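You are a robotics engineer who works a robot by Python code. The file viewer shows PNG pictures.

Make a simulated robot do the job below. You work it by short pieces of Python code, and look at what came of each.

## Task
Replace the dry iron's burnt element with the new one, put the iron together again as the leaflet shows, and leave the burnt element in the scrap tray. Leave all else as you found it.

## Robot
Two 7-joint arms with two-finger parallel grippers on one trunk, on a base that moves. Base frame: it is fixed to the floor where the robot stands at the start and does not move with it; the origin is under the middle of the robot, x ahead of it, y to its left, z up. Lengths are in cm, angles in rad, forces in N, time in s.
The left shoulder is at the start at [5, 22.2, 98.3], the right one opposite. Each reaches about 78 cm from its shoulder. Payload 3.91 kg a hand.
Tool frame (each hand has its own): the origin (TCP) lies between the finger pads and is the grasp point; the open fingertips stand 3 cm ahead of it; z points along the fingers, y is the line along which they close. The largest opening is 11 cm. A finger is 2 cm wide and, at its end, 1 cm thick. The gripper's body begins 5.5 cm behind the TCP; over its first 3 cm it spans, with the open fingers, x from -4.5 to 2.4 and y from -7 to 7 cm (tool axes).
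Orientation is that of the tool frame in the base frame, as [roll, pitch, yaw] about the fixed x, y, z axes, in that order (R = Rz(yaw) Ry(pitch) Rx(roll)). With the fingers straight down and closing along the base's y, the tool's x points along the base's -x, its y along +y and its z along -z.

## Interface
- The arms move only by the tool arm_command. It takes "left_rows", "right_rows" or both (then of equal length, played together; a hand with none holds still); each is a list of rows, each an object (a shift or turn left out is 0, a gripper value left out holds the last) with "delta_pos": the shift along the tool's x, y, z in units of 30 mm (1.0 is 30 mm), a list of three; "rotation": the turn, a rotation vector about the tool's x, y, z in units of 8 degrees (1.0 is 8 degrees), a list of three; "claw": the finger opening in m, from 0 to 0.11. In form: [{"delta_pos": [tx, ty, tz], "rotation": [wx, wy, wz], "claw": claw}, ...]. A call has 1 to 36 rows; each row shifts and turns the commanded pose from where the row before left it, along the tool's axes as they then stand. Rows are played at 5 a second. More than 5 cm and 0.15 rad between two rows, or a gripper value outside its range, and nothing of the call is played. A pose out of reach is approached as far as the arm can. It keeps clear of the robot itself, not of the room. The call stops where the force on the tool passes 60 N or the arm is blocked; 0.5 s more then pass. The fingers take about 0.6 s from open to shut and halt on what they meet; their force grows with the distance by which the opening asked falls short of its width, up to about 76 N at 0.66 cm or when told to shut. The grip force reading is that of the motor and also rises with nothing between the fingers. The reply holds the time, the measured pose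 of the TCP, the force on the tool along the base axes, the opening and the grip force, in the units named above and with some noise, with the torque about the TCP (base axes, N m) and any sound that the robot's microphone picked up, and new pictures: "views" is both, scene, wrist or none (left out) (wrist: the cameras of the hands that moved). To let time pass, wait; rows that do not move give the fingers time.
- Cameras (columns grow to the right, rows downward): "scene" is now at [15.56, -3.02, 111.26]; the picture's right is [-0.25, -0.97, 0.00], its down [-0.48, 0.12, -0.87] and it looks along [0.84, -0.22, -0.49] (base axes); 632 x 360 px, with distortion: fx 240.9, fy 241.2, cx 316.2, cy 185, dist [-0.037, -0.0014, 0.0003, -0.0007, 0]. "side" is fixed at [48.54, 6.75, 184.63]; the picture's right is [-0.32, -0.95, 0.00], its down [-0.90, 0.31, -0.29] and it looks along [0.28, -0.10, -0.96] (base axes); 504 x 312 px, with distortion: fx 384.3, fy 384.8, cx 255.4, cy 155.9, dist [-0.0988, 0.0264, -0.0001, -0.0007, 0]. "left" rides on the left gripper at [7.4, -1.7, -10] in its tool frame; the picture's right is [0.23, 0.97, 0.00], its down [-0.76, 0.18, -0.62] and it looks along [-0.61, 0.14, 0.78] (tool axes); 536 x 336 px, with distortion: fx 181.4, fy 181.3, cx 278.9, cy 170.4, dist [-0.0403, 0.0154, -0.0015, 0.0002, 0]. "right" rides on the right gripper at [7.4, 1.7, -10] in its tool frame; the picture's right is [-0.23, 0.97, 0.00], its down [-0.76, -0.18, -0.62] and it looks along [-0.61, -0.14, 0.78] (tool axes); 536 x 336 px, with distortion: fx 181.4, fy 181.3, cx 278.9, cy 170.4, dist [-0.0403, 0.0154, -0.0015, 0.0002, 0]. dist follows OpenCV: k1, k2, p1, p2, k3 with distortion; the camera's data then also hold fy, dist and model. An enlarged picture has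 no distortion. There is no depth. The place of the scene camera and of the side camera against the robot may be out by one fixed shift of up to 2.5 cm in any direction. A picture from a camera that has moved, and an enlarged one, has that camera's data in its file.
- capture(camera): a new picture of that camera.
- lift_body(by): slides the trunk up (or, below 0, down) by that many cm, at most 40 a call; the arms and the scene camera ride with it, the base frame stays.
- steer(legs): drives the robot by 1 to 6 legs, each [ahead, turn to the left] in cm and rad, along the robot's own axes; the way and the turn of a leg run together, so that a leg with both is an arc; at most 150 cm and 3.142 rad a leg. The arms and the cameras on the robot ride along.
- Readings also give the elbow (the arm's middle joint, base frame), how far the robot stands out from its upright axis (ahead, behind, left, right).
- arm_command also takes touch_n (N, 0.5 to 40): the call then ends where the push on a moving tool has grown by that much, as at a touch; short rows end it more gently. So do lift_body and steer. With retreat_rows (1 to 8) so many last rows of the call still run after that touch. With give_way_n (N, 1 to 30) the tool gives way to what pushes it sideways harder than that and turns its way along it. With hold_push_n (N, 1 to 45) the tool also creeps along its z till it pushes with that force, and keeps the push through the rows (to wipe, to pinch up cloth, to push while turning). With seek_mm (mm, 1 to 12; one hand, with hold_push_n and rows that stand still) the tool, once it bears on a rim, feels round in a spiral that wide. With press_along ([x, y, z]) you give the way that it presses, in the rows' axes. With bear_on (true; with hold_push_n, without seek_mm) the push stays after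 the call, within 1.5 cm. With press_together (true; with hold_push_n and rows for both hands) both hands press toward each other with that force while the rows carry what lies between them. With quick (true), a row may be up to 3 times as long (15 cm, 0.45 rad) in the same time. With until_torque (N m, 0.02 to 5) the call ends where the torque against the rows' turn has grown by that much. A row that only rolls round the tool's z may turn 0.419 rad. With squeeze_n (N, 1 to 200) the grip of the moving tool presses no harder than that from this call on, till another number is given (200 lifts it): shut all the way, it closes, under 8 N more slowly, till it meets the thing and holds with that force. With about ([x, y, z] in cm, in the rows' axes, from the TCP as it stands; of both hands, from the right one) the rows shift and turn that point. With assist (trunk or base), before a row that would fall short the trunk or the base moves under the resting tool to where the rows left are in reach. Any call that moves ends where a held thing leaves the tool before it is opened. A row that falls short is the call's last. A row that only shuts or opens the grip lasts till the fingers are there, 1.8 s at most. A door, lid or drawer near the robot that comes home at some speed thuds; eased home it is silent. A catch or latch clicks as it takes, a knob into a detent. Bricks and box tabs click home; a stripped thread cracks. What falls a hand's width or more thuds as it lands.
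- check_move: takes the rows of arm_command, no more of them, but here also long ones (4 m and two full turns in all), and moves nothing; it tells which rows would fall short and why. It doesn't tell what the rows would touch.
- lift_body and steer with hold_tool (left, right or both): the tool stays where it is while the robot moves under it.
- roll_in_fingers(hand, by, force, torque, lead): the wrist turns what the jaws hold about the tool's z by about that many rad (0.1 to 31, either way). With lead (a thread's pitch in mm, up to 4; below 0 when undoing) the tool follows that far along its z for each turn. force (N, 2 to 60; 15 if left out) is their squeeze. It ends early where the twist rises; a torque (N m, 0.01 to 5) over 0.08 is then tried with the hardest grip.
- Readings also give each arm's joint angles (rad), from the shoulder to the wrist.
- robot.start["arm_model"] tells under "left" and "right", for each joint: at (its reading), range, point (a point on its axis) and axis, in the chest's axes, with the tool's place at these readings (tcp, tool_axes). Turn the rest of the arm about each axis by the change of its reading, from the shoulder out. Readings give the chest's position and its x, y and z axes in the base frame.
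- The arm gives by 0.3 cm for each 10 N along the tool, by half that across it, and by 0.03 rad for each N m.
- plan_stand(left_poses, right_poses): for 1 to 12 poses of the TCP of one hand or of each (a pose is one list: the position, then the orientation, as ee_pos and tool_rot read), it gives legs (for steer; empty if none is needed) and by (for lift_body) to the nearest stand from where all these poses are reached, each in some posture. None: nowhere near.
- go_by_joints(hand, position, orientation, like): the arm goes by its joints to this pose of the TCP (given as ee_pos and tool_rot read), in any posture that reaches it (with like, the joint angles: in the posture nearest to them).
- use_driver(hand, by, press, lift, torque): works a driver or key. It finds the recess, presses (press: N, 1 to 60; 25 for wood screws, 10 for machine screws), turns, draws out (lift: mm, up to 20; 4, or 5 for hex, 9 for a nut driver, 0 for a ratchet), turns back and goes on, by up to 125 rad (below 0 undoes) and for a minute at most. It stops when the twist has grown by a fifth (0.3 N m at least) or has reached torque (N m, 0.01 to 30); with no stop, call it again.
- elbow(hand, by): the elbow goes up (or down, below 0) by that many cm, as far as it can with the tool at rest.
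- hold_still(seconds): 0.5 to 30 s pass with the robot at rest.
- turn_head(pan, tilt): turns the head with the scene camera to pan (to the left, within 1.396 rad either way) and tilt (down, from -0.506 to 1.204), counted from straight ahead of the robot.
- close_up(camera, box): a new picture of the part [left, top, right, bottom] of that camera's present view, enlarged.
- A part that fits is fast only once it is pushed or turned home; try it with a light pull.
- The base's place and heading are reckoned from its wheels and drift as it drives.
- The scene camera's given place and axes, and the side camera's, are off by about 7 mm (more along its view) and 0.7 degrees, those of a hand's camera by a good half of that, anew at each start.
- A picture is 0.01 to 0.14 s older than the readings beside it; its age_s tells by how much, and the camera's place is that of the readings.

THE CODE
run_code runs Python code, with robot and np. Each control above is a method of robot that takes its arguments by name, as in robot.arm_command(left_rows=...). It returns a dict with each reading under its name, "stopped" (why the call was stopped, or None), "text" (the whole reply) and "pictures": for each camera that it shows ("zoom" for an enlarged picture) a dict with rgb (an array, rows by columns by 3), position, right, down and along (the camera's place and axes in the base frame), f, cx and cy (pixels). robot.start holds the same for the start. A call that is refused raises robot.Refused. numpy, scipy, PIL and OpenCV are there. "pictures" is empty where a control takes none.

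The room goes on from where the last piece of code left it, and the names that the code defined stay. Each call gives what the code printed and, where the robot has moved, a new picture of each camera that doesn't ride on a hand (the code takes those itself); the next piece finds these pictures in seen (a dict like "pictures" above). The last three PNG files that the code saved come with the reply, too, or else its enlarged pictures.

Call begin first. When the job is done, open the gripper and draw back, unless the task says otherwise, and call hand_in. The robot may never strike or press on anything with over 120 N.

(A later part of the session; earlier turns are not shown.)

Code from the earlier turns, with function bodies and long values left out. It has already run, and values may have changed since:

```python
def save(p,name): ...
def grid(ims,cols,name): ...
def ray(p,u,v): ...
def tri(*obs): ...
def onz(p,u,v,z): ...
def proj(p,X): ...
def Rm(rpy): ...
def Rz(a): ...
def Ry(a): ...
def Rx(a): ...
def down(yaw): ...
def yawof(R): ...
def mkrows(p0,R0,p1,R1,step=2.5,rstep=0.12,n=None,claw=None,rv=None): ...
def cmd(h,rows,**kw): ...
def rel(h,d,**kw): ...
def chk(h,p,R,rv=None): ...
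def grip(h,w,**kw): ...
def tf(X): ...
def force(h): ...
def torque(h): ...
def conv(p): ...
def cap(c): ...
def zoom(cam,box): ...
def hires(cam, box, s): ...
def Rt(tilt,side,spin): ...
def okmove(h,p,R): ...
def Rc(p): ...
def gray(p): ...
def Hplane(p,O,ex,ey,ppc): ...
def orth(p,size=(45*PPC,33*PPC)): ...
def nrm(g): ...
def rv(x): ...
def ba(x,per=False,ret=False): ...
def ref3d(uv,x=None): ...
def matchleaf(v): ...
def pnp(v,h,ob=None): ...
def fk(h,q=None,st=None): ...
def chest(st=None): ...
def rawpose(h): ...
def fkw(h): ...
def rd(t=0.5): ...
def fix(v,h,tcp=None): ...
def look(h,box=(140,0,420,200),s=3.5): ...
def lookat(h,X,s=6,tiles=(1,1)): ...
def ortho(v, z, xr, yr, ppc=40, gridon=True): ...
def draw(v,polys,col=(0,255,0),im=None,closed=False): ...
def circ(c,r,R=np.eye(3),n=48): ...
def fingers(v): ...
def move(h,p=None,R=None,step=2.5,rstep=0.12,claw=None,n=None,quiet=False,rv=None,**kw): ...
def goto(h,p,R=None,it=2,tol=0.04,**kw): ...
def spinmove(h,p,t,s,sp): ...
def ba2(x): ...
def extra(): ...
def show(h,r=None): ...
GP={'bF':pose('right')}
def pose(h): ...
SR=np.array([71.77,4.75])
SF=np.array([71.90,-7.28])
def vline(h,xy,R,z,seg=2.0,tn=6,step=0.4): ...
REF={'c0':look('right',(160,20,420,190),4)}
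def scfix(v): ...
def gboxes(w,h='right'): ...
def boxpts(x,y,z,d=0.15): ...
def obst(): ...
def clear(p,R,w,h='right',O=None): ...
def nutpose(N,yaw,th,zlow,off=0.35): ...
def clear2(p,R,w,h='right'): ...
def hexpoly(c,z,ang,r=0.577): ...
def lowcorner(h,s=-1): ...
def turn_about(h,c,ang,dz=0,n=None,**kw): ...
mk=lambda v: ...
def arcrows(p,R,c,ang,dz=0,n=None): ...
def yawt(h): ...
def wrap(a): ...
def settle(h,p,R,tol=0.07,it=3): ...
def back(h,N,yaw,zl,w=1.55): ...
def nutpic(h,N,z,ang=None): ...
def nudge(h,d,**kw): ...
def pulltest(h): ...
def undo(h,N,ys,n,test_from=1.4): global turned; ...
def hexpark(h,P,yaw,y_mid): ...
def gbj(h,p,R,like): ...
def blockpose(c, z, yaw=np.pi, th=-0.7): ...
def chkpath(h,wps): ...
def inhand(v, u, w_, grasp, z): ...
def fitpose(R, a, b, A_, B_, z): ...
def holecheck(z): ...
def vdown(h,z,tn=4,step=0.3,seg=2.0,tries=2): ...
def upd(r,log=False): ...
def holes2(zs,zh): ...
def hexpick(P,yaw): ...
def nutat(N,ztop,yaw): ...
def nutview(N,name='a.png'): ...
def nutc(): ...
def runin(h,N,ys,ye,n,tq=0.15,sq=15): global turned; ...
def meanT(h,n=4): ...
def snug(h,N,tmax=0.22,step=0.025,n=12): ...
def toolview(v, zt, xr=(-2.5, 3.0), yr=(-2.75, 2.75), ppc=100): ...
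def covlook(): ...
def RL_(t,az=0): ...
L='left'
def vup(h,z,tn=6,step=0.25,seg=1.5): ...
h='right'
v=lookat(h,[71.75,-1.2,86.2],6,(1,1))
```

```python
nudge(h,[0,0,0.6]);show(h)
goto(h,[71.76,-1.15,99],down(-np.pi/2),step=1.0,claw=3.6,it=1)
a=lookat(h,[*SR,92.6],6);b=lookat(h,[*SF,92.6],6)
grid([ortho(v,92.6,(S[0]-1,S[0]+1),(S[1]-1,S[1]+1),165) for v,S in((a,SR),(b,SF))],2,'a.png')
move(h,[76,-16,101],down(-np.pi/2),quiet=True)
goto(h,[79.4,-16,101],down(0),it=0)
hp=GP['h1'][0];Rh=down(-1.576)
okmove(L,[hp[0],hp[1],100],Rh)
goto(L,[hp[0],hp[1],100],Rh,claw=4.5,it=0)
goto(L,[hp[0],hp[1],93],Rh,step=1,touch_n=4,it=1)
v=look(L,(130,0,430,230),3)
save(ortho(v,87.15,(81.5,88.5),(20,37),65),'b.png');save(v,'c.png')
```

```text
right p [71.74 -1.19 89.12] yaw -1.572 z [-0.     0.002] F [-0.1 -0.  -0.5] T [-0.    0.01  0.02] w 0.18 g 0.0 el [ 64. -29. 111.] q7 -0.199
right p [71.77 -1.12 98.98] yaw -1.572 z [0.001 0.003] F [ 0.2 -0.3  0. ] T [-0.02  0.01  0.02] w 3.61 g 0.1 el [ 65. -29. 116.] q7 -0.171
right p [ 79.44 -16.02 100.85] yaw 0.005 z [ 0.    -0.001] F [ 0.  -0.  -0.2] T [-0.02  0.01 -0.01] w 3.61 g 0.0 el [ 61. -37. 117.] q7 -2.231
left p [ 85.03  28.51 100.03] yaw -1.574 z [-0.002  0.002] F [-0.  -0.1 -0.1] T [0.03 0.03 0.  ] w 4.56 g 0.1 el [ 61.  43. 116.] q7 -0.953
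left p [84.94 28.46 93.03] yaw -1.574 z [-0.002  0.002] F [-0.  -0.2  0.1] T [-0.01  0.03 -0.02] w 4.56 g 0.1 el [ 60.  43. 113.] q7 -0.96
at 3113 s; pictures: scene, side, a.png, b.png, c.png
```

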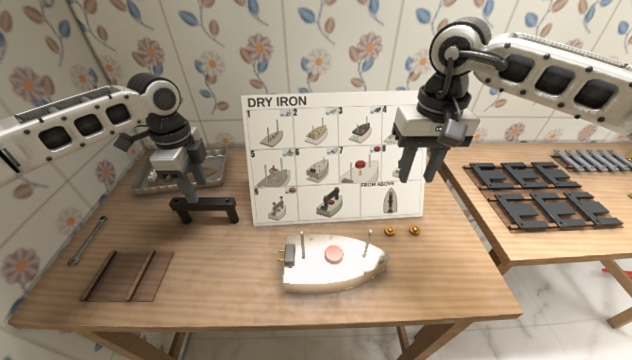

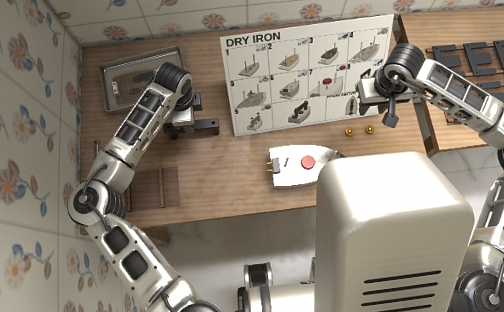

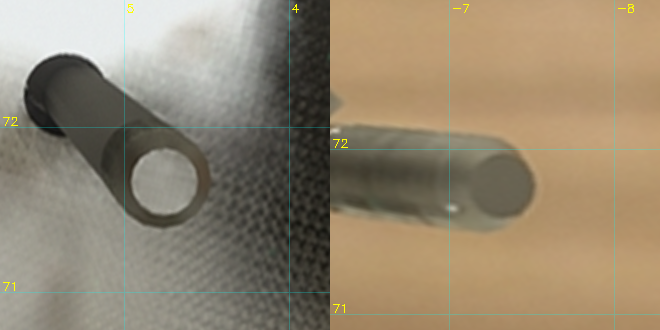

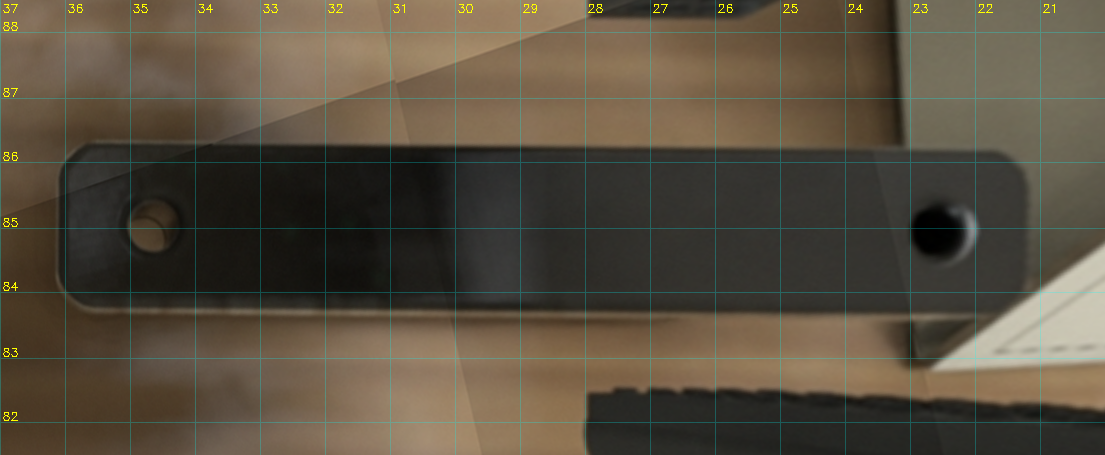

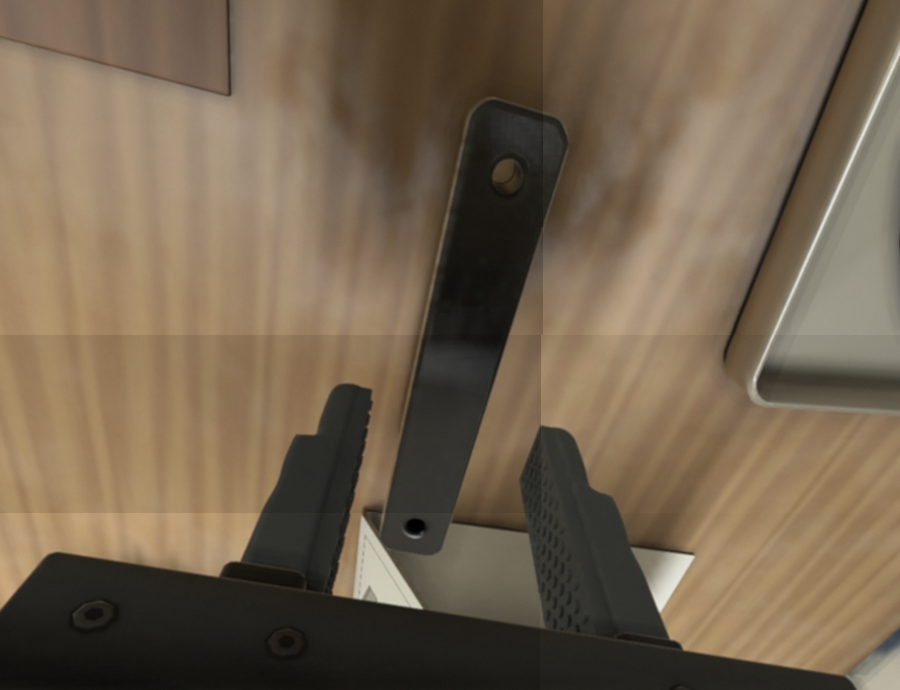

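```python
SR=np.array([71.67,4.77]);SF=np.array([71.78,-7.27])
goto(L,[84.98,28.55,90.5],Rh,step=0.6,touch_n=3,it=1)
goto(L,[84.98,28.55,88.16],Rh,step=0.3,touch_n=3)
grip(L,0,squeeze_n=40);rd();show(L)
GP['h2']=pose(L)
v=look(L,(150,0,400,230),4);REF['h2']=v
rel(L,[0,0,1.0],step=0.25);rd();show(L)
v2=look(L,(150,0,400,230),4)
zt=GP['h2'][0][2]-87.2
grid([np.rot90(toolview(w_,zt,(-7.5,7.5),(-2,2),80)) for w_ in(v,v2)],1,'a.png');save(v2,'b.png')
```

```text
left p [84.8  28.55 90.43] yaw -1.571 z [-0.006 -0.003] F [-0.1  0.1 -0.1] T [-0.01 -0.02  0.  ] w 4.56 g 0.1 el [ 60.  43. 112.] q7 -0.972
left p [85.06 28.58 88.2 ] yaw -1.574 z [ 0.005 -0.003] F [-0.1  0.  -0.1] T [-0.03  0.03  0.02] w 4.56 g 0.0 el [ 60.  43. 111.] q7 -0.988
left p [85.06 28.58 88.2 ] yaw -1.574 z [ 0.005 -0.003] F [-0.1 -0.   0.2] T [ 0.01 -0.03  0.  ] w 2.53 g 37.9 el [ 60.  43. 111.] q7 -0.988
left p [85.06 28.58 88.2 ] yaw -1.574 z [ 0.005 -0.003] F [ 0.1  0.4 -0. ] T [0.01 0.01 0.01] w 2.53 g 37.4 el [ 60.  43. 111.] q7 -0.988
left p [85.01 28.63 89.3 ] yaw -1.573 z [ 0.006 -0.002] F [-0.3  0.1 -2.4] T [ 0.01  0.05 -0.05] w 2.53 g 37.4 el [ 60.  43. 111.] q7 -0.981
left p [85.01 28.62 89.3 ] yaw -1.573 z [ 0.006 -0.002] F [ 0.1 -0.1 -1.3] T [ 0.01 -0.02 -0.03] w 2.53 g 37.5 el [ 60.  43. 111.] q7 -0.981
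at 3124 s; pictures: scene, side, a.png, b.png
```

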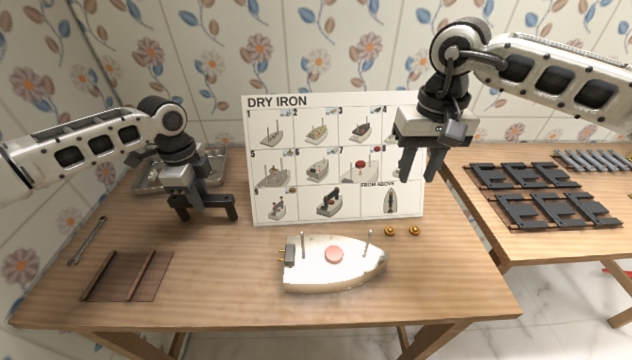

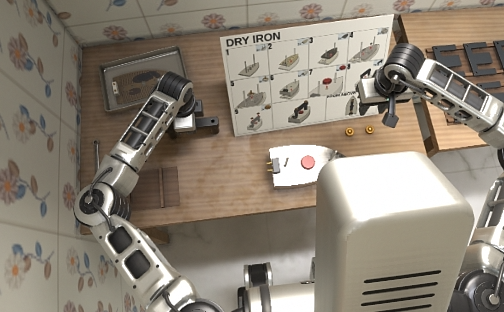

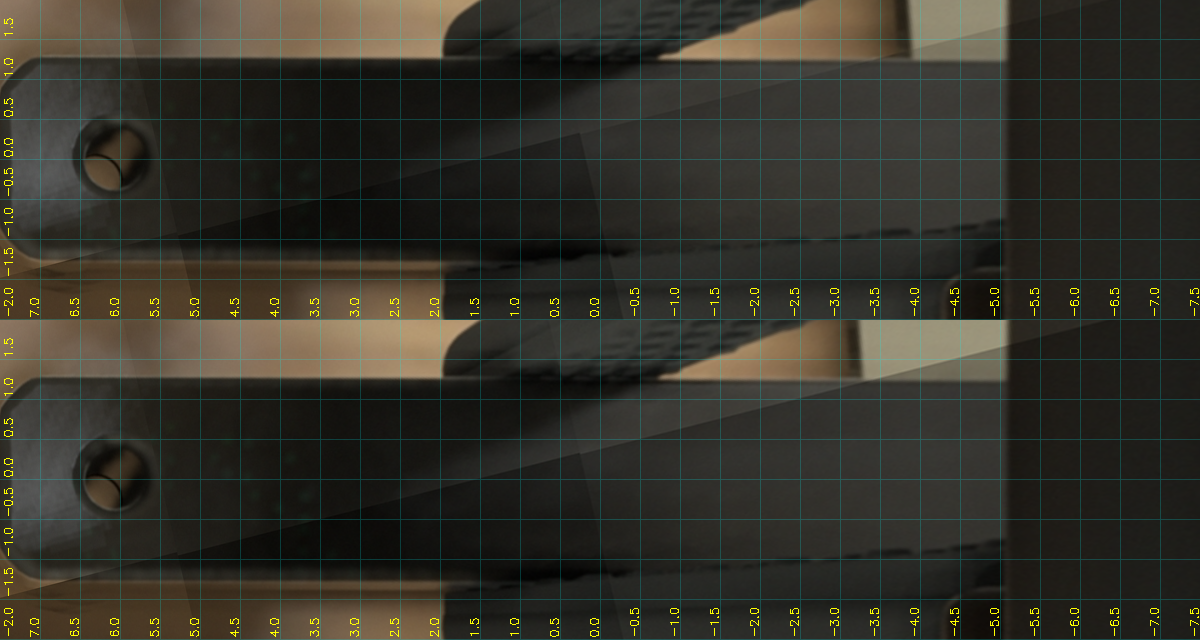

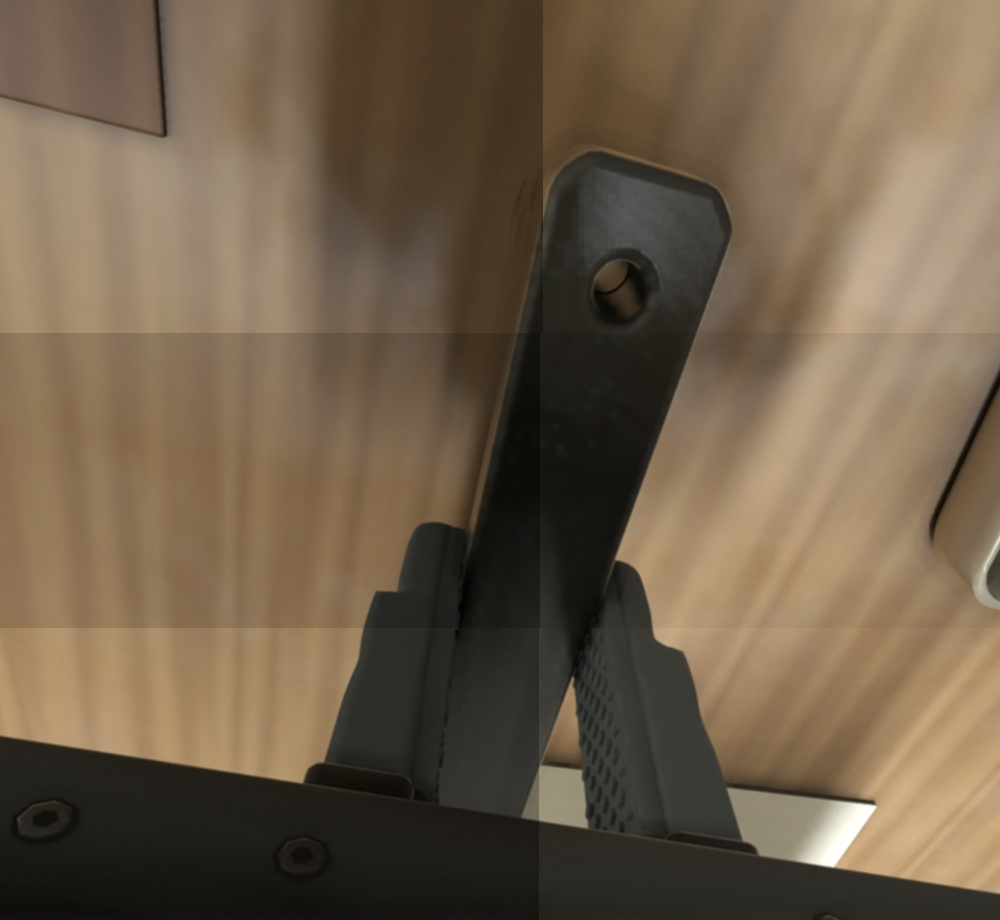

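```python
rel(L,[0,0,5],step=1)
move(L,[72,28.5,103],pose(L)[1],step=1.5)
Rg=GP['h2'][1];dn=Rg.T@np.array([0,0,-1.0])
hA=np.array([6.09,0.02,1.0])+7.28*dn; hB=np.array([-5.94,-0.01,1.0])+7.28*dn
pH,RHd=fitpose(Rg,hA,hB,SR+np.array([0.07,0]),SF+np.array([0.07,0]),93.4)
print(pH,yawof(RHd))
move(L,[pH[0],pH[1],103],RHd,step=1.5)
goto(L,pH,RHd,step=0.4,touch_n=3)
show('right')
a=look('right',(0,60,536,336),2);save(a,'a.png')
save(zoom('scene',[270,180,400,290]),'c.png')
```

```text
left p [84.95 28.64 94.31] yaw -1.573 z [ 0.006 -0.002] F [-1.  -0.4 -1.9] T [0.03 0.03 0.01] w 2.53 g 37.4 el [ 60.  44. 113.] q7 -0.958
left p [ 72.14  28.61 103.12] yaw -1.573 z [ 0.006 -0.003] F [ 0.4 -0.5 -2.4] T [ 0.02 -0.01 -0.04] w 2.53 g 37.9 el [ 53.  50. 117.] q7 -0.642
[ 71.786  -1.322 101.68 ] -1.5591666266303148
left p [ 71.59  -1.65 102.77] yaw -1.565 z [ 0.006 -0.001] F [ 0.3 -0.8 -1.3] T [-0.02  0.01 -0.02] w 2.53 g 38.0 el [ 67.  27. 116.] q7 -0.084
left p [ 71.73  -1.42 101.72] yaw -1.559 z [ 0.005 -0.01 ] F [-0.6  0.2 -1.4] T [0.01 0.   0.02] w 2.53 g 37.4 el [ 67.  27. 116.] q7 -0.086
right p [ 79.43 -15.96 100.89] yaw 0.004 z [-0.    -0.002] F [ 0.2 -0.2 -0.4] T [ 0.01 -0.04  0.  ] w 3.61 g 0.1 el [ 60. -37. 117.] q7 -2.231
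at 3137 s; pictures: scene, side, a.png, c.png
```

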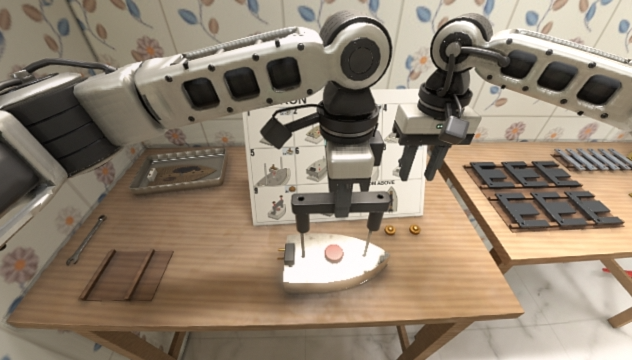

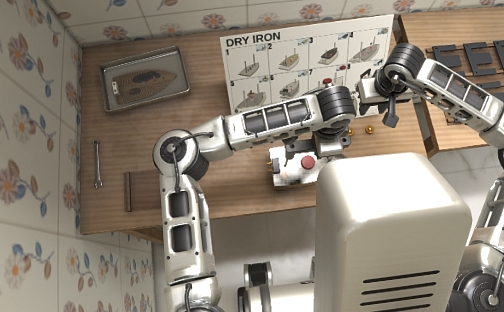

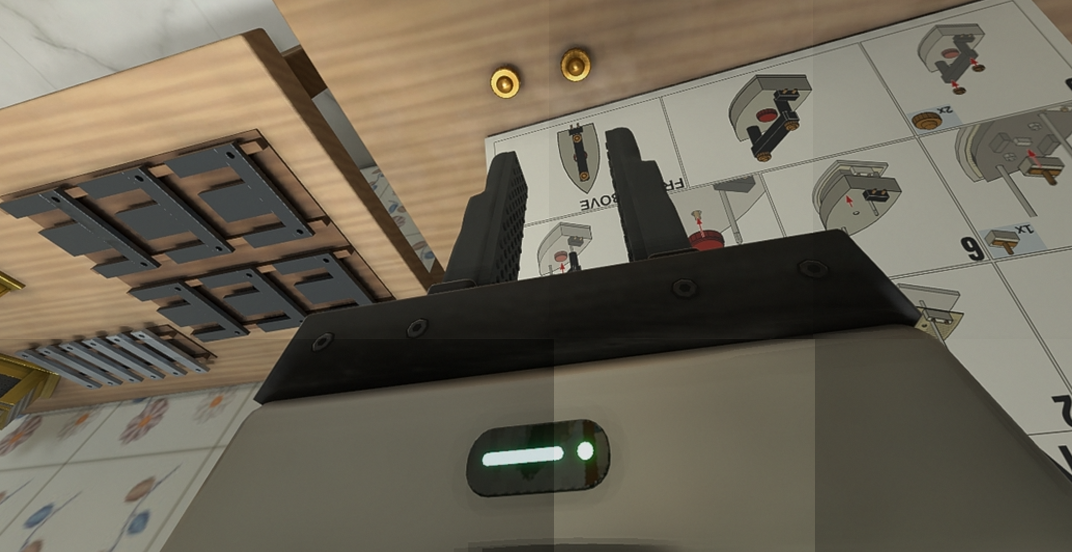

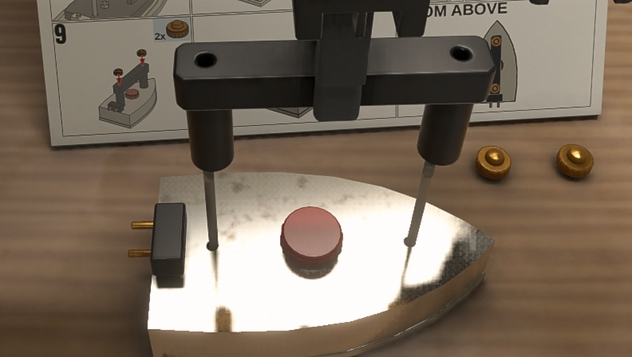

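```python
def hlook():
    sc=conv(robot.capture(camera='scene')['pictures']['scene']);ims=[]
    for S in (SR,SF):
        u,w=proj(sc,[S[0]+1,S[1],93]);ims.append(zoom('scene',[u-35,w-20,u+35,w+20])['rgb'])
    for S in (SR,SF):
        v=lookat('right',[*S,93.5],6);ims.append(draw(v,[[[*S,z] for z in(88,92.6)]]))
    grid(ims,2,'a.png')
    p,R=pose(L);print(np.round(p+R@hA,2),np.round(p+R@hB,2),SR,SF)
hlook()
v=lookat(L,pose(L)[0]+pose(L)[1]@np.array([6.09,0,1]),6);save(v,'b.png')
```

```text
[71.68  4.6  93.37] [71.79 -7.43 93.5 ] [71.67  4.77] [71.78 -7.27]
at 3137 s; pictures: a.png, b.png
```

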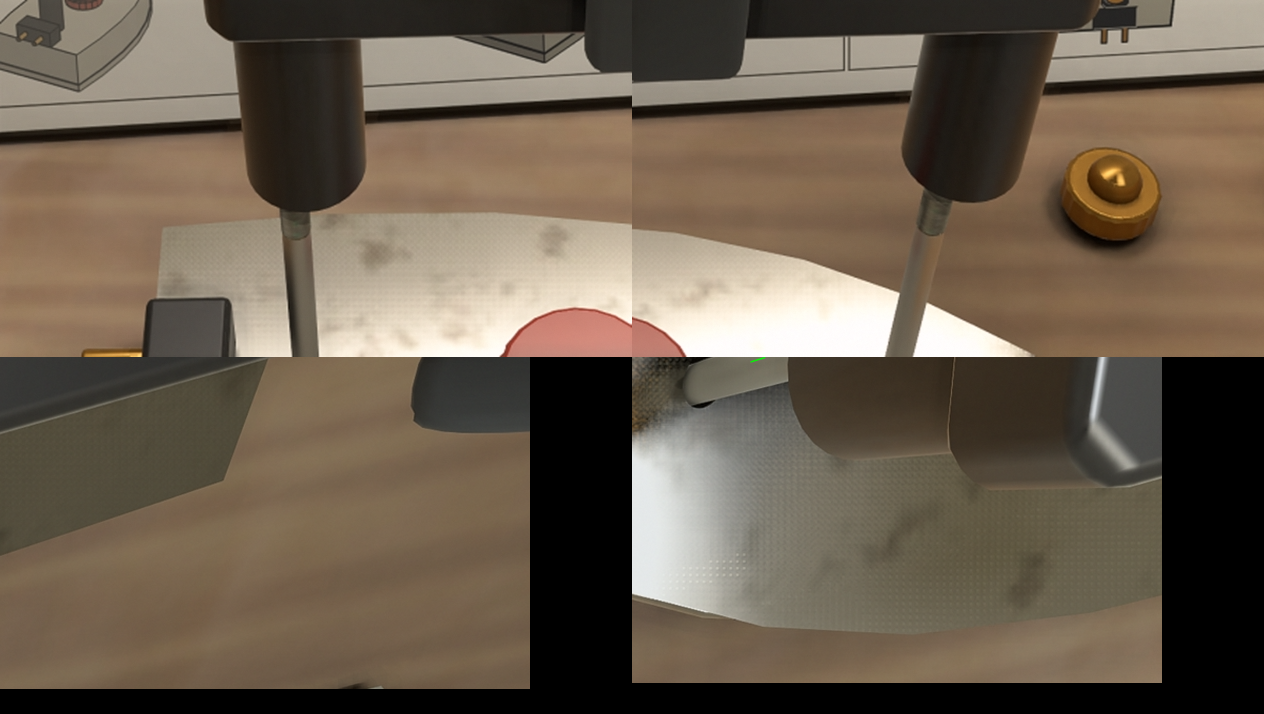

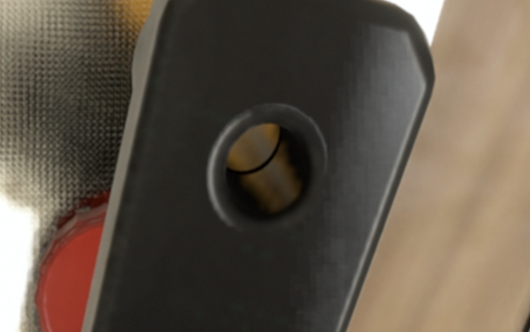

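```python
move(L,[71.77,-1.18,101.3],RHd,quiet=True);rd();show(L)
okmove('right',[77.2,-20,96],down(1.0))
goto('right',[77.2,-20,101],down(1.0),it=0)
goto('right',[77.2,-20,94],down(1.0),it=0,touch_n=4)
hlook()
```

```text
left p [ 71.83  -1.26 101.37] yaw -1.557 z [ 0.005 -0.002] F [-0.2  0.  -1.4] T [-0.02 -0.    0.  ] w 2.53 g 37.8 el [ 67.  27. 116.] q7 -0.086
right hand would fall short: row 7, 8 (row 7: joint 7 at its end (1 is at the shoulder); short by 0.8 cm and 0.122 rad; another posture of the arm reaches the last pose; with assist the robot looks for a place from which the rows are in reach)
right p [ 77.75 -19.05 101.09] yaw 0.755 z [0.002 0.002] F [ 0.4 -0.   0.2] T [-0.01 -0.04 -0.01] w 3.61 g 0.0 el [ 58. -40. 117.] q7 -3.007 right hand out of reach, approached as far as the arm can: row 8 (row 8: joint 7 at its end (1 is at the shoulder); short by 0.5 cm and 0.105 rad)
right p [ 77.78 -19.07 101.07] yaw 0.753 z [0.003 0.001] F [-0.6  0.4 -0.3] T [ 0.   -0.01  0.  ] w 3.61 g 0.0 el [ 58. -40. 117.] q7 -3.004
right p [ 77.65 -19.03 101.02] yaw 0.763 z [ 0.001 -0.   ] F [ 0.5 -0.1  0. ] T [-0.    0.02  0.06] w 3.61 g 0.1 el [ 58. -40. 117.] q7 -3.011 right hand out of reach, approached as far as the arm can: row 1 (row 1: joint 7 at its end (1 is at the shoulder); short by 2.3 cm and 0.087 rad)
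right p [ 77.63 -19.04 100.96] yaw 0.763 z [-0.  0.] F [ 0.  -0.1  0.1] T [ 0.02 -0.03 -0.06] w 3.61 g 0.1 el [ 58. -40. 117.] q7 -3.011
[71.74  4.86 92.97] [71.88 -7.17 92.99] [71.67  4.77] [71.78 -7.27]
at 3141 s; pictures: scene, side, a.png
```

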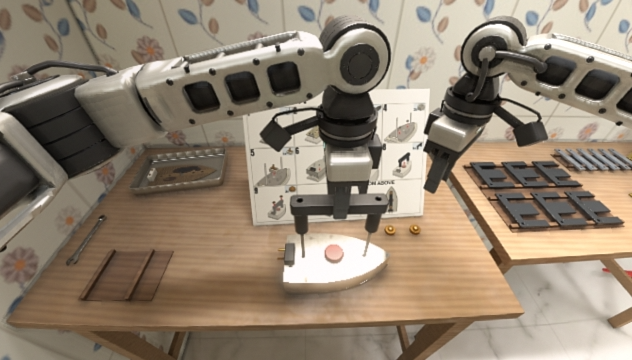

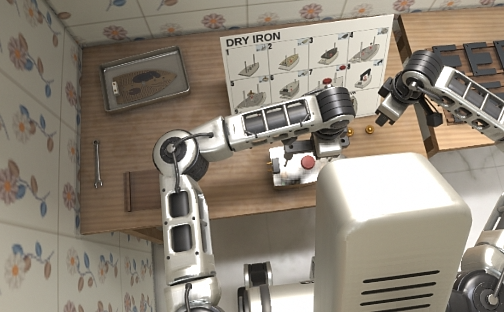

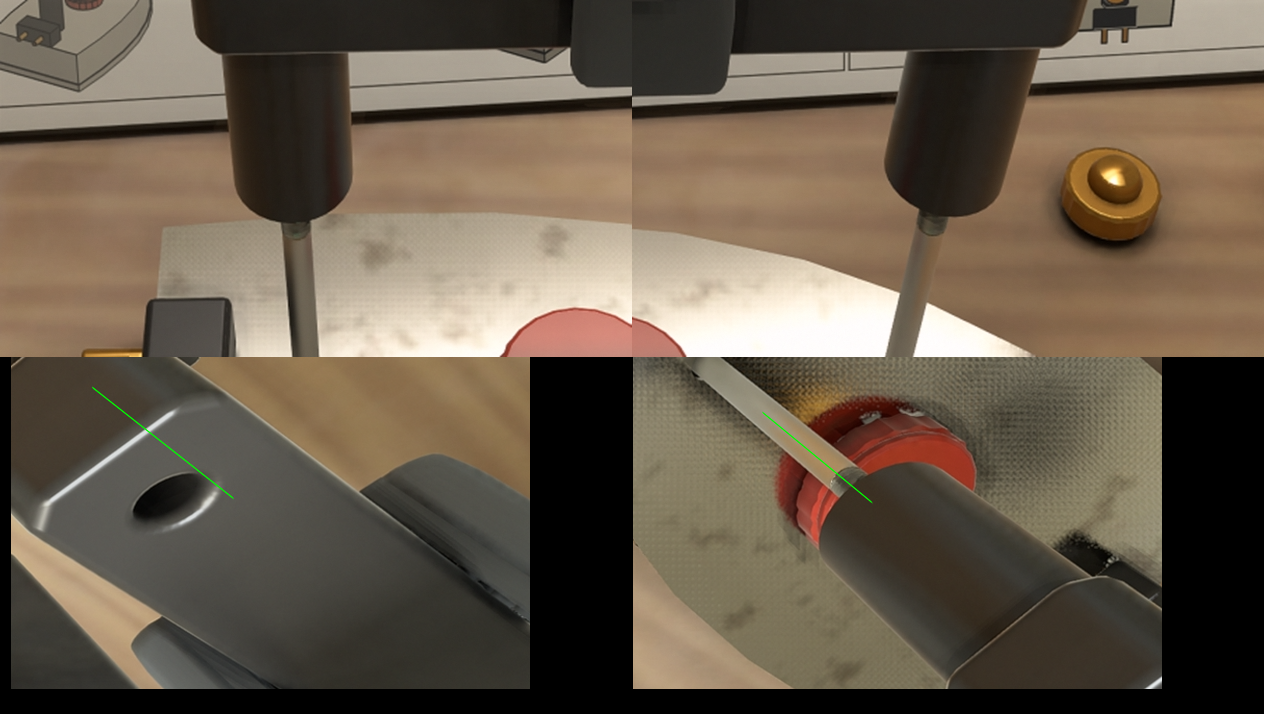

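```python
goto('right',[78,-19.5,101],down(0.3),it=0)
ok=vdown(L,100.2,tn=3,step=0.12,seg=0.6,tries=1)
if ok: ok=vdown(L,93.6,tn=4,step=0.25,seg=1.5,tries=1)
save(zoom('scene',[270,180,400,290]),'c.png')
```

```text
right p [ 78.05 -19.5  100.9 ] yaw 0.296 z [ 0. -0.] F [0.6 0.1 0.4] T [-0.02 -0.01  0.  ] w 3.61 g 0.0 el [ 58. -40. 117.] q7 -2.566
left p [ 71.84  -1.25 100.75] yaw -1.558 z [ 0.002 -0.004] F [-0.3 -0.4 -1.3] T [-0.02  0.06 -0.06] w 2.53 g 37.6 el [ 67.  27. 116.] q7 -0.091
left p [ 71.86  -1.23 100.22] yaw -1.562 z [ 0.    -0.004] F [-2.3 -0.3 -0.8] T [-0.09  0.15 -0.11] w 2.53 g 37.7 el [ 67.  27. 115.] q7 -0.098
left p [71.88 -1.19 99.59] yaw -1.558 z [ 0.003 -0.001] F [-1.1 -0.4 -1.8] T [-0.01  0.09 -0.07] w 2.53 g 37.4 el [ 66.  27. 115.] q7 -0.093
stopped
at 3148 s; pictures: scene, side, c.png
```

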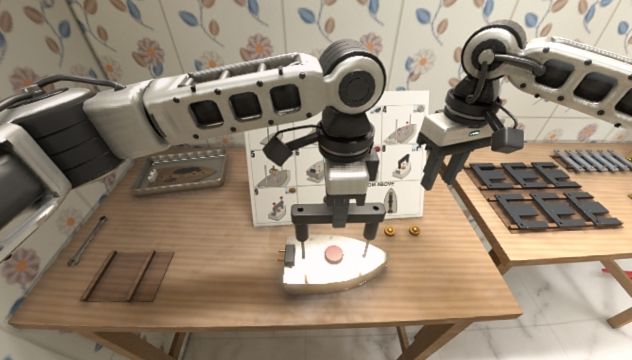

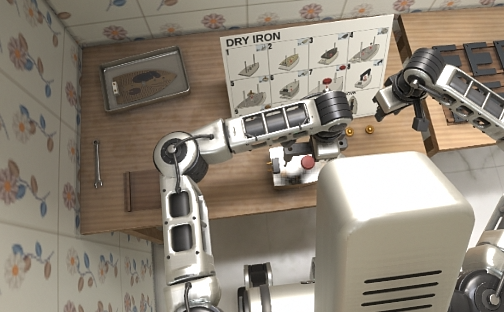

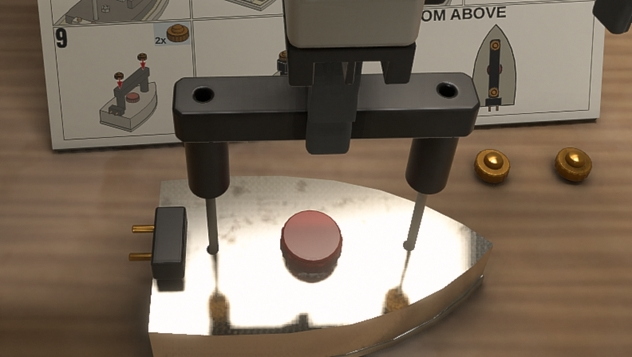

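```python
R=pose(L)[1]
cmd(L,mkrows(np.zeros(3),R,np.array([-0.08,-0.03,-0.15]),Rz(-0.003)@R,step=0.2));rd();show(L)
ok=vdown(L,93.6,tn=4,step=0.25,seg=1.2,tries=2)
save(zoom('scene',[270,180,400,290]),'c.png')
```

```text
left p [71.74 -1.12 99.4 ] yaw -1.556 z [ 0.004 -0.001] F [ 0.1 -0.5 -1.3] T [-0.01  0.01 -0.04] w 2.53 g 37.8 el [ 67.  27. 115.] q7 -0.087
left p [71.88 -1.14 98.34] yaw -1.557 z [ 0.005 -0.001] F [-0.1  0.1 -1.6] T [-0.04  0.02 -0.04] w 2.53 g 37.6 el [ 67.  27. 115.] q7 -0.093
left p [71.81 -1.16 97.12] yaw -1.559 z [ 0.004 -0.002] F [-0.8 -0.4 -1.6] T [-0.03  0.06 -0.08] w 2.53 g 37.2 el [ 67.  27. 114.] q7 -0.098
left p [71.84 -1.22 95.93] yaw -1.558 z [ 0.004 -0.002] F [-0.5 -0.3 -1.5] T [ 0.    0.04 -0.03] w 2.53 g 37.6 el [ 67.  27. 113.] q7 -0.101
left p [71.83 -1.17 94.7 ] yaw -1.557 z [ 0.005 -0.002] F [-0.2 -0.2 -2.1] T [ 0.    0.   -0.02] w 2.53 g 37.7 el [ 67.  27. 112.] q7 -0.103
left p [71.85 -1.25 93.62] yaw -1.558 z [ 0.004 -0.001] F [-0.1  0.3 -1.3] T [0.03 0.03 0.  ] w 2.53 g 37.5 el [ 66.  27. 112.] q7 -0.108
at 3158 s; pictures: scene, side, c.png
```

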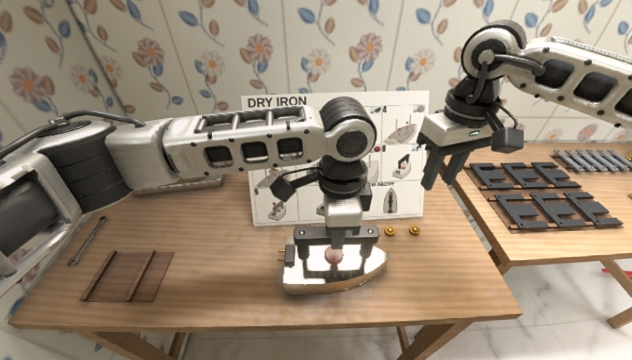

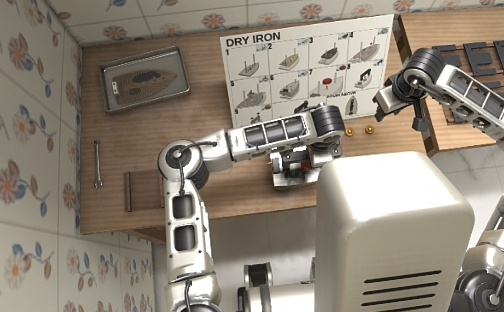

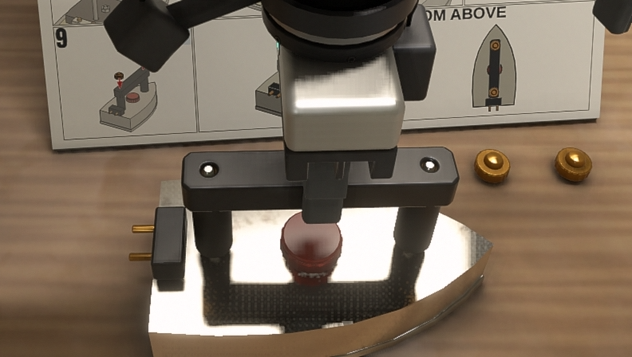

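```python
ok=vdown(L,92.3,tn=4,step=0.12,seg=0.5,tries=1)
nudge(L,[0,0,-0.15]);show(L)
assert pose(L)[0][2]<92.95
nudge(L,[0,0,0.12]);show(L)
grip(L,4.5);rd();show(L)
rel(L,[0,0,3.5],step=0.4,touch_n=3)
rel(L,[0,0,7],step=1.5)
goto(L,[71.75,26,104],down(-np.pi/2),it=0)
save(zoom('scene',[270,180,400,300]),'c.png')
h='right'
goto(h,[80.5,-18,99],down(0),it=0)
goto(h,[80.5,-18.1,89],down(0),step=1,touch_n=4,it=1)
v=look(h,(170,60,390,210),4)
save(ortho(v,80.75,(78,83),(-23.5,-12.5),100),'a.png')
```

```text
left p [71.78 -1.24 93.08] yaw -1.557 z [ 0.004 -0.001] F [ 0.2  0.2 -1.7] T [ 0.03 -0.01 -0.02] w 2.53 g 37.4 el [ 66.  27. 112.] q7 -0.108
left p [71.79 -1.23 92.75] yaw -1.558 z [ 0.004 -0.004] F [-0.2  0.3  1.7] T [-0.21 -0.03 -0.03] w 2.53 g 37.6 el [ 66.  27. 111.] q7 -0.112
left p [71.81 -1.2  92.79] yaw -1.556 z [ 0.004 -0.004] F [0.1 0.  0.5] T [-0.04  0.03 -0.02] w 2.53 g 37.8 el [ 66.  27. 111.] q7 -0.11
stopped
left p [71.8  -1.18 92.79] yaw -1.558 z [ 0.004 -0.004] F [0.5 0.7 4.7] T [-0.06  0.05 -0.03] w 2.53 g 37.5 el [ 66.  27. 111.] q7 -0.112
left p [71.79 -1.25 92.79] yaw -1.557 z [ 0.004 -0.004] F [0.1 0.5 0.2] T [-0.05  0.02  0.02] w 2.53 g 37.5 el [ 66.  27. 111.] q7 -0.11
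left p [71.77 -1.22 92.79] yaw -1.567 z [ 0.004 -0.004] F [0.3 0.1 0.1] T [ 0.02 -0.04  0.03] w 4.5 g 0.0 el [ 66.  27. 111.] q7 -0.119
left p [71.77 -1.22 92.79] yaw -1.567 z [ 0.004 -0.004] F [0.5 0.1 0.2] T [ 0.02 -0.02  0.01] w 4.5 g 0.1 el [ 66.  27. 111.] q7 -0.119
left p [71.76 -1.17 96.3 ] yaw -1.565 z [ 0.005 -0.002] F [ 1.  -0.7  0.2] T [-0.02 -0.01  0.  ] w 4.5 g 0.0 el [ 67.  28. 113.] q7 -0.106
left p [ 71.72  -1.13 103.34] yaw -1.567 z [ 0.005 -0.003] F [ 0.1 -0.8 -0.8] T [ 0.01 -0.01 -0.01] w 4.5 g 0.0 el [ 67.  27. 116.] q7 -0.094
left p [ 71.71  25.93 104.12] yaw -1.567 z [-0.002  0.004] F [ 0.1 -0.1 -0.2] T [0.03 0.03 0.  ] w 4.5 g 0.1 el [ 55.  49. 117.] q7 -0.548
right p [ 80.5  -17.97  99.  ] yaw 0.001 z [-0.002 -0.   ] F [ 0.2 -0.4 -0.2] T [-0.01 -0.02  0.01] w 3.61 g 0.1 el [ 60. -38. 117.] q7 -2.302
right p [ 80.55 -18.17  88.99] yaw 0.002 z [-0.002  0.   ] F [-0.  -0.  -0.2] T [ 0.01 -0.02 -0.01] w 3.61 g 0.1 el [ 60. -37. 112.] q7 -2.33
at 3181 s; pictures: scene, side, c.png, a.png
```

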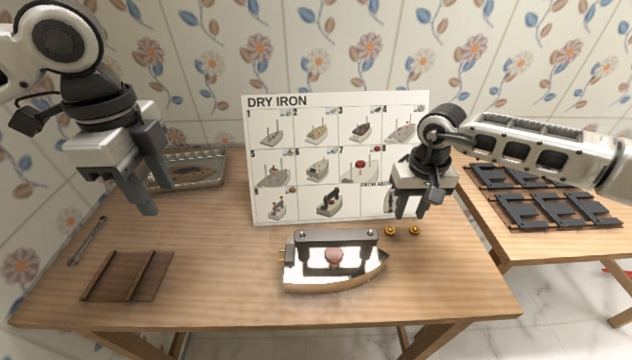

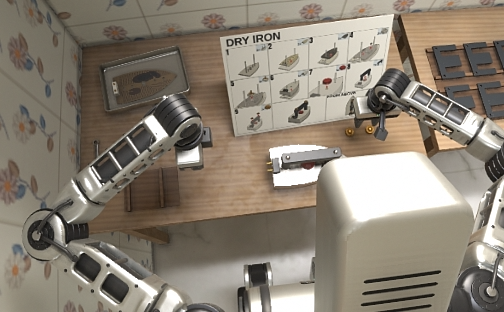

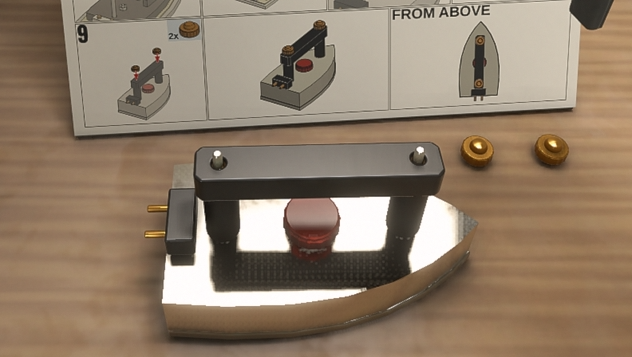

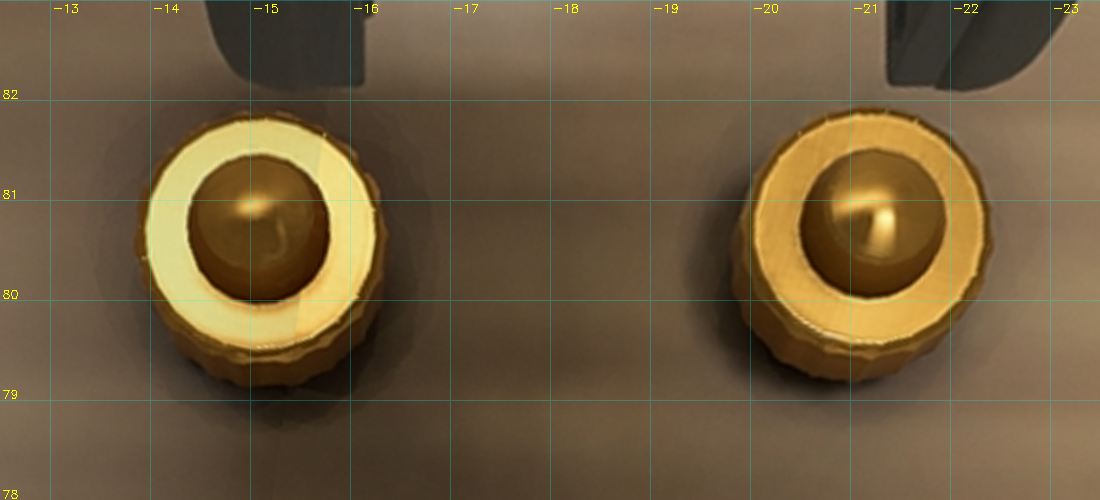

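```python
def picknut(xy):
    goto(h,[*xy,86],down(0),step=1,it=1,claw=3.6,touch_n=4)
    r=goto(h,[*xy,83.22],down(0),step=0.3,touch_n=3)
    grip(h,0,squeeze_n=25);rd();show(h)
    g=pose(h);v=lookat(h,[*xy,81],6)
    return g,v
gF,vF=picknut([80.54,-15.12])
grid([toolview(vF,gF[0][2]-z,(-1.75,1.75),(-1.75,1.75),150) for z in (81.07,79.92)],2,'a.png');save(vF,'b.png')
```

```text
right p [ 80.6  -15.05  86.09] yaw 0.002 z [-0.001 -0.   ] F [ 0.  -0.1 -0.4] T [-0.02 -0.   -0.03] w 3.61 g 0.0 el [ 61. -35. 111.] q7 -2.279
right p [ 80.58 -15.13  83.21] yaw 0.001 z [ 0.008 -0.   ] F [ 0.2  0.2 -0.2] T [0.   0.   0.02] w 3.61 g 0.1 el [ 60. -35. 109.] q7 -2.288
right p [ 80.56 -15.04  83.19] yaw 0.003 z [ 0.008 -0.   ] F [ 0.1 -0.2 -0. ] T [ 0.01 -0.03  0.  ] w 2.35 g 20.8 el [ 60. -35. 109.] q7 -2.288
right p [ 80.51 -15.04  83.13] yaw 0.003 z [ 0.007 -0.   ] F [-0.4 -0.1 -0.2] T [ 0.   -0.02  0.  ] w 2.35 g 21.1 el [ 60. -35. 109.] q7 -2.288
at 3192 s; pictures: scene, side, a.png, b.png
```

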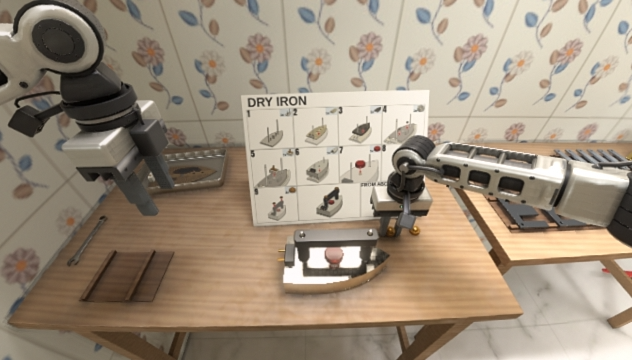

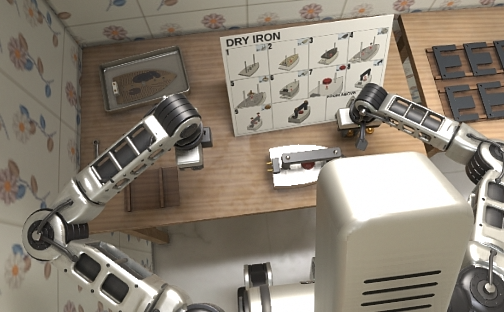

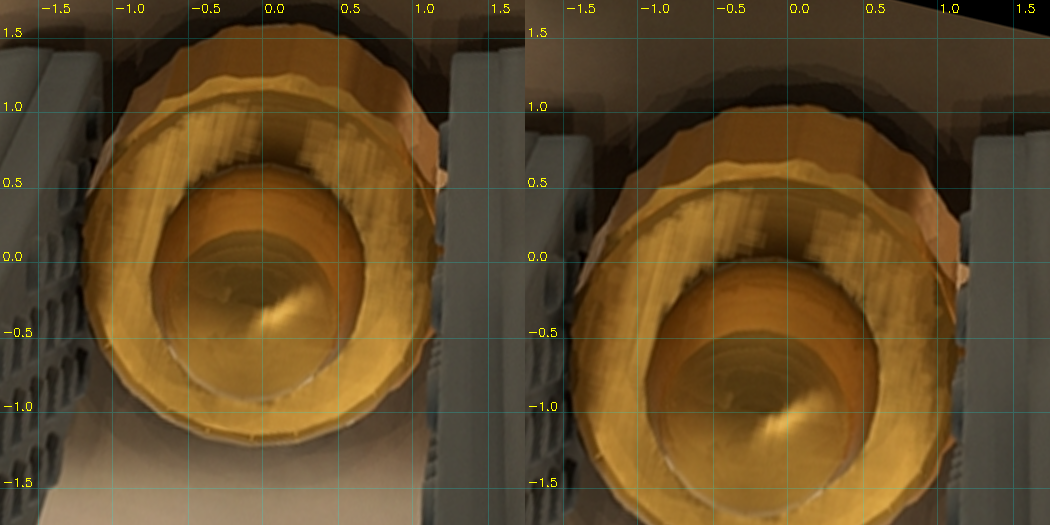

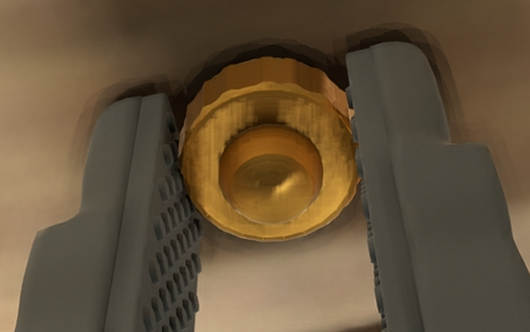

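```python
grip(h,3.0)
nudge(h,[0.12,0,0.06]);show(h)
grip(h,0,squeeze_n=25);rd();show(h)
gF=pose(h);vF=lookat(h,[80.6,-15.1,81],6)
grid([toolview(vF,gF[0][2]-z,(-1.75,1.75),(-1.75,1.75),150) for z in (80.85,80.0)],2,'a.png')
```

```text
right p [ 80.56 -15.04  83.19] yaw 0.003 z [ 0.008 -0.   ] F [-0.  -0.3 -0.2] T [-0.03 -0.02  0.01] w 3.05 g 0.1 el [ 60. -35. 109.] q7 -2.288
right p [ 80.6  -15.1   83.27] yaw 0.001 z [ 0.006 -0.001] F [ 0.3 -0.5 -0.1] T [0.04 0.01 0.04] w 3.05 g 0.1 el [ 61. -35. 109.] q7 -2.29
right p [ 80.62 -15.03  83.27] yaw 0.003 z [ 0.008 -0.001] F [ 0.2 -0.  -0. ] T [ 0.01 -0.01  0.01] w 2.38 g 20.8 el [ 61. -35. 109.] q7 -2.29
right p [ 80.59 -15.01  83.27] yaw 0.003 z [ 0.006 -0.   ] F [-0.3 -0.1 -0.2] T [0.03 0.02 0.  ] w 2.38 g 20.3 el [ 61. -35. 109.] q7 -2.29
at 3196 s; pictures: scene, side, a.png
```

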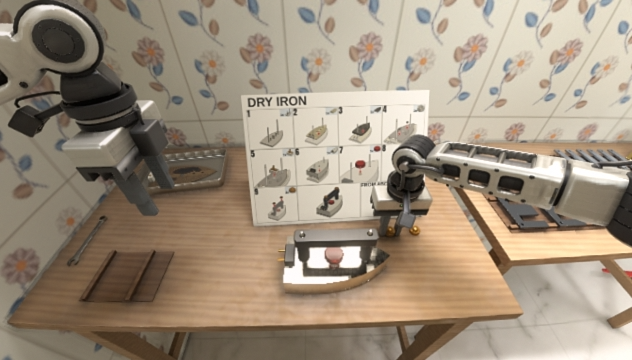

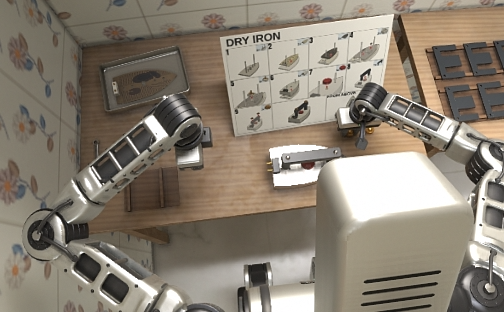

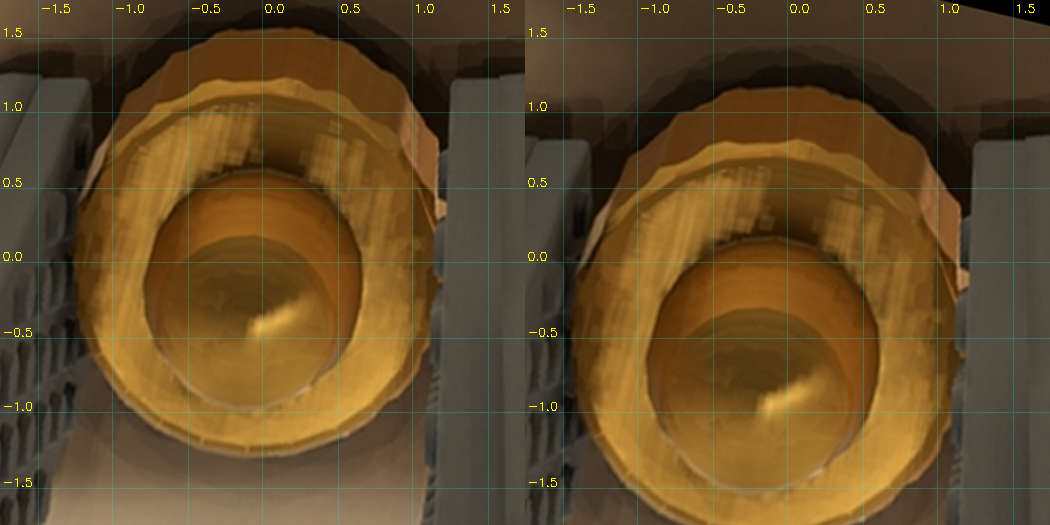

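```python
rel(h,[0,0,2],step=0.5)
move(h,[79.5,-15.1,101],down(0),step=2)
goto(h,[71.78,-7.27,101],down(0),it=1)
a=lookat(h,[*SF,92.6],6)
goto(h,[71.78,-7.27,98.8],down(0),it=1,step=0.5)
b=lookat(h,[*SF,92.6],6)
grid([ortho(v,z,(SF[0]-1,SF[0]+1),(SF[1]-1,SF[1]+1),165) for v in(a,b) for z in (92.6,91.75)],4,'a.png');save(b,'b.png')
```

```text
right p [ 80.56 -15.11  85.21] yaw 0.002 z [ 0.007 -0.001] F [-0.1  0.2 -0.6] T [ 0.02 -0.02  0.04] w 2.38 g 20.7 el [ 61. -35. 110.] q7 -2.279
right p [ 79.66 -15.12 101.03] yaw 0.002 z [ 0.001 -0.001] F [ 0.5 -0.2  0.1] T [-0.    0.01 -0.02] w 2.38 g 20.8 el [ 61. -37. 117.] q7 -2.215
right p [ 71.75  -7.21 100.91] yaw 0.003 z [ 0.002 -0.001] F [ 0.2 -0.  -0.5] T [-0.04  0.02 -0.05] w 2.38 g 20.7 el [ 63. -34. 117.] q7 -1.831
right p [71.68 -7.3  98.79] yaw -0.003 z [-0.004  0.003] F [ 0.1  0.2 -0.2] T [-0.02 -0.01  0.02] w 2.38 g 20.9 el [ 63. -35. 116.] q7 -1.833
at 3205 s; pictures: scene, side, a.png, b.png
```

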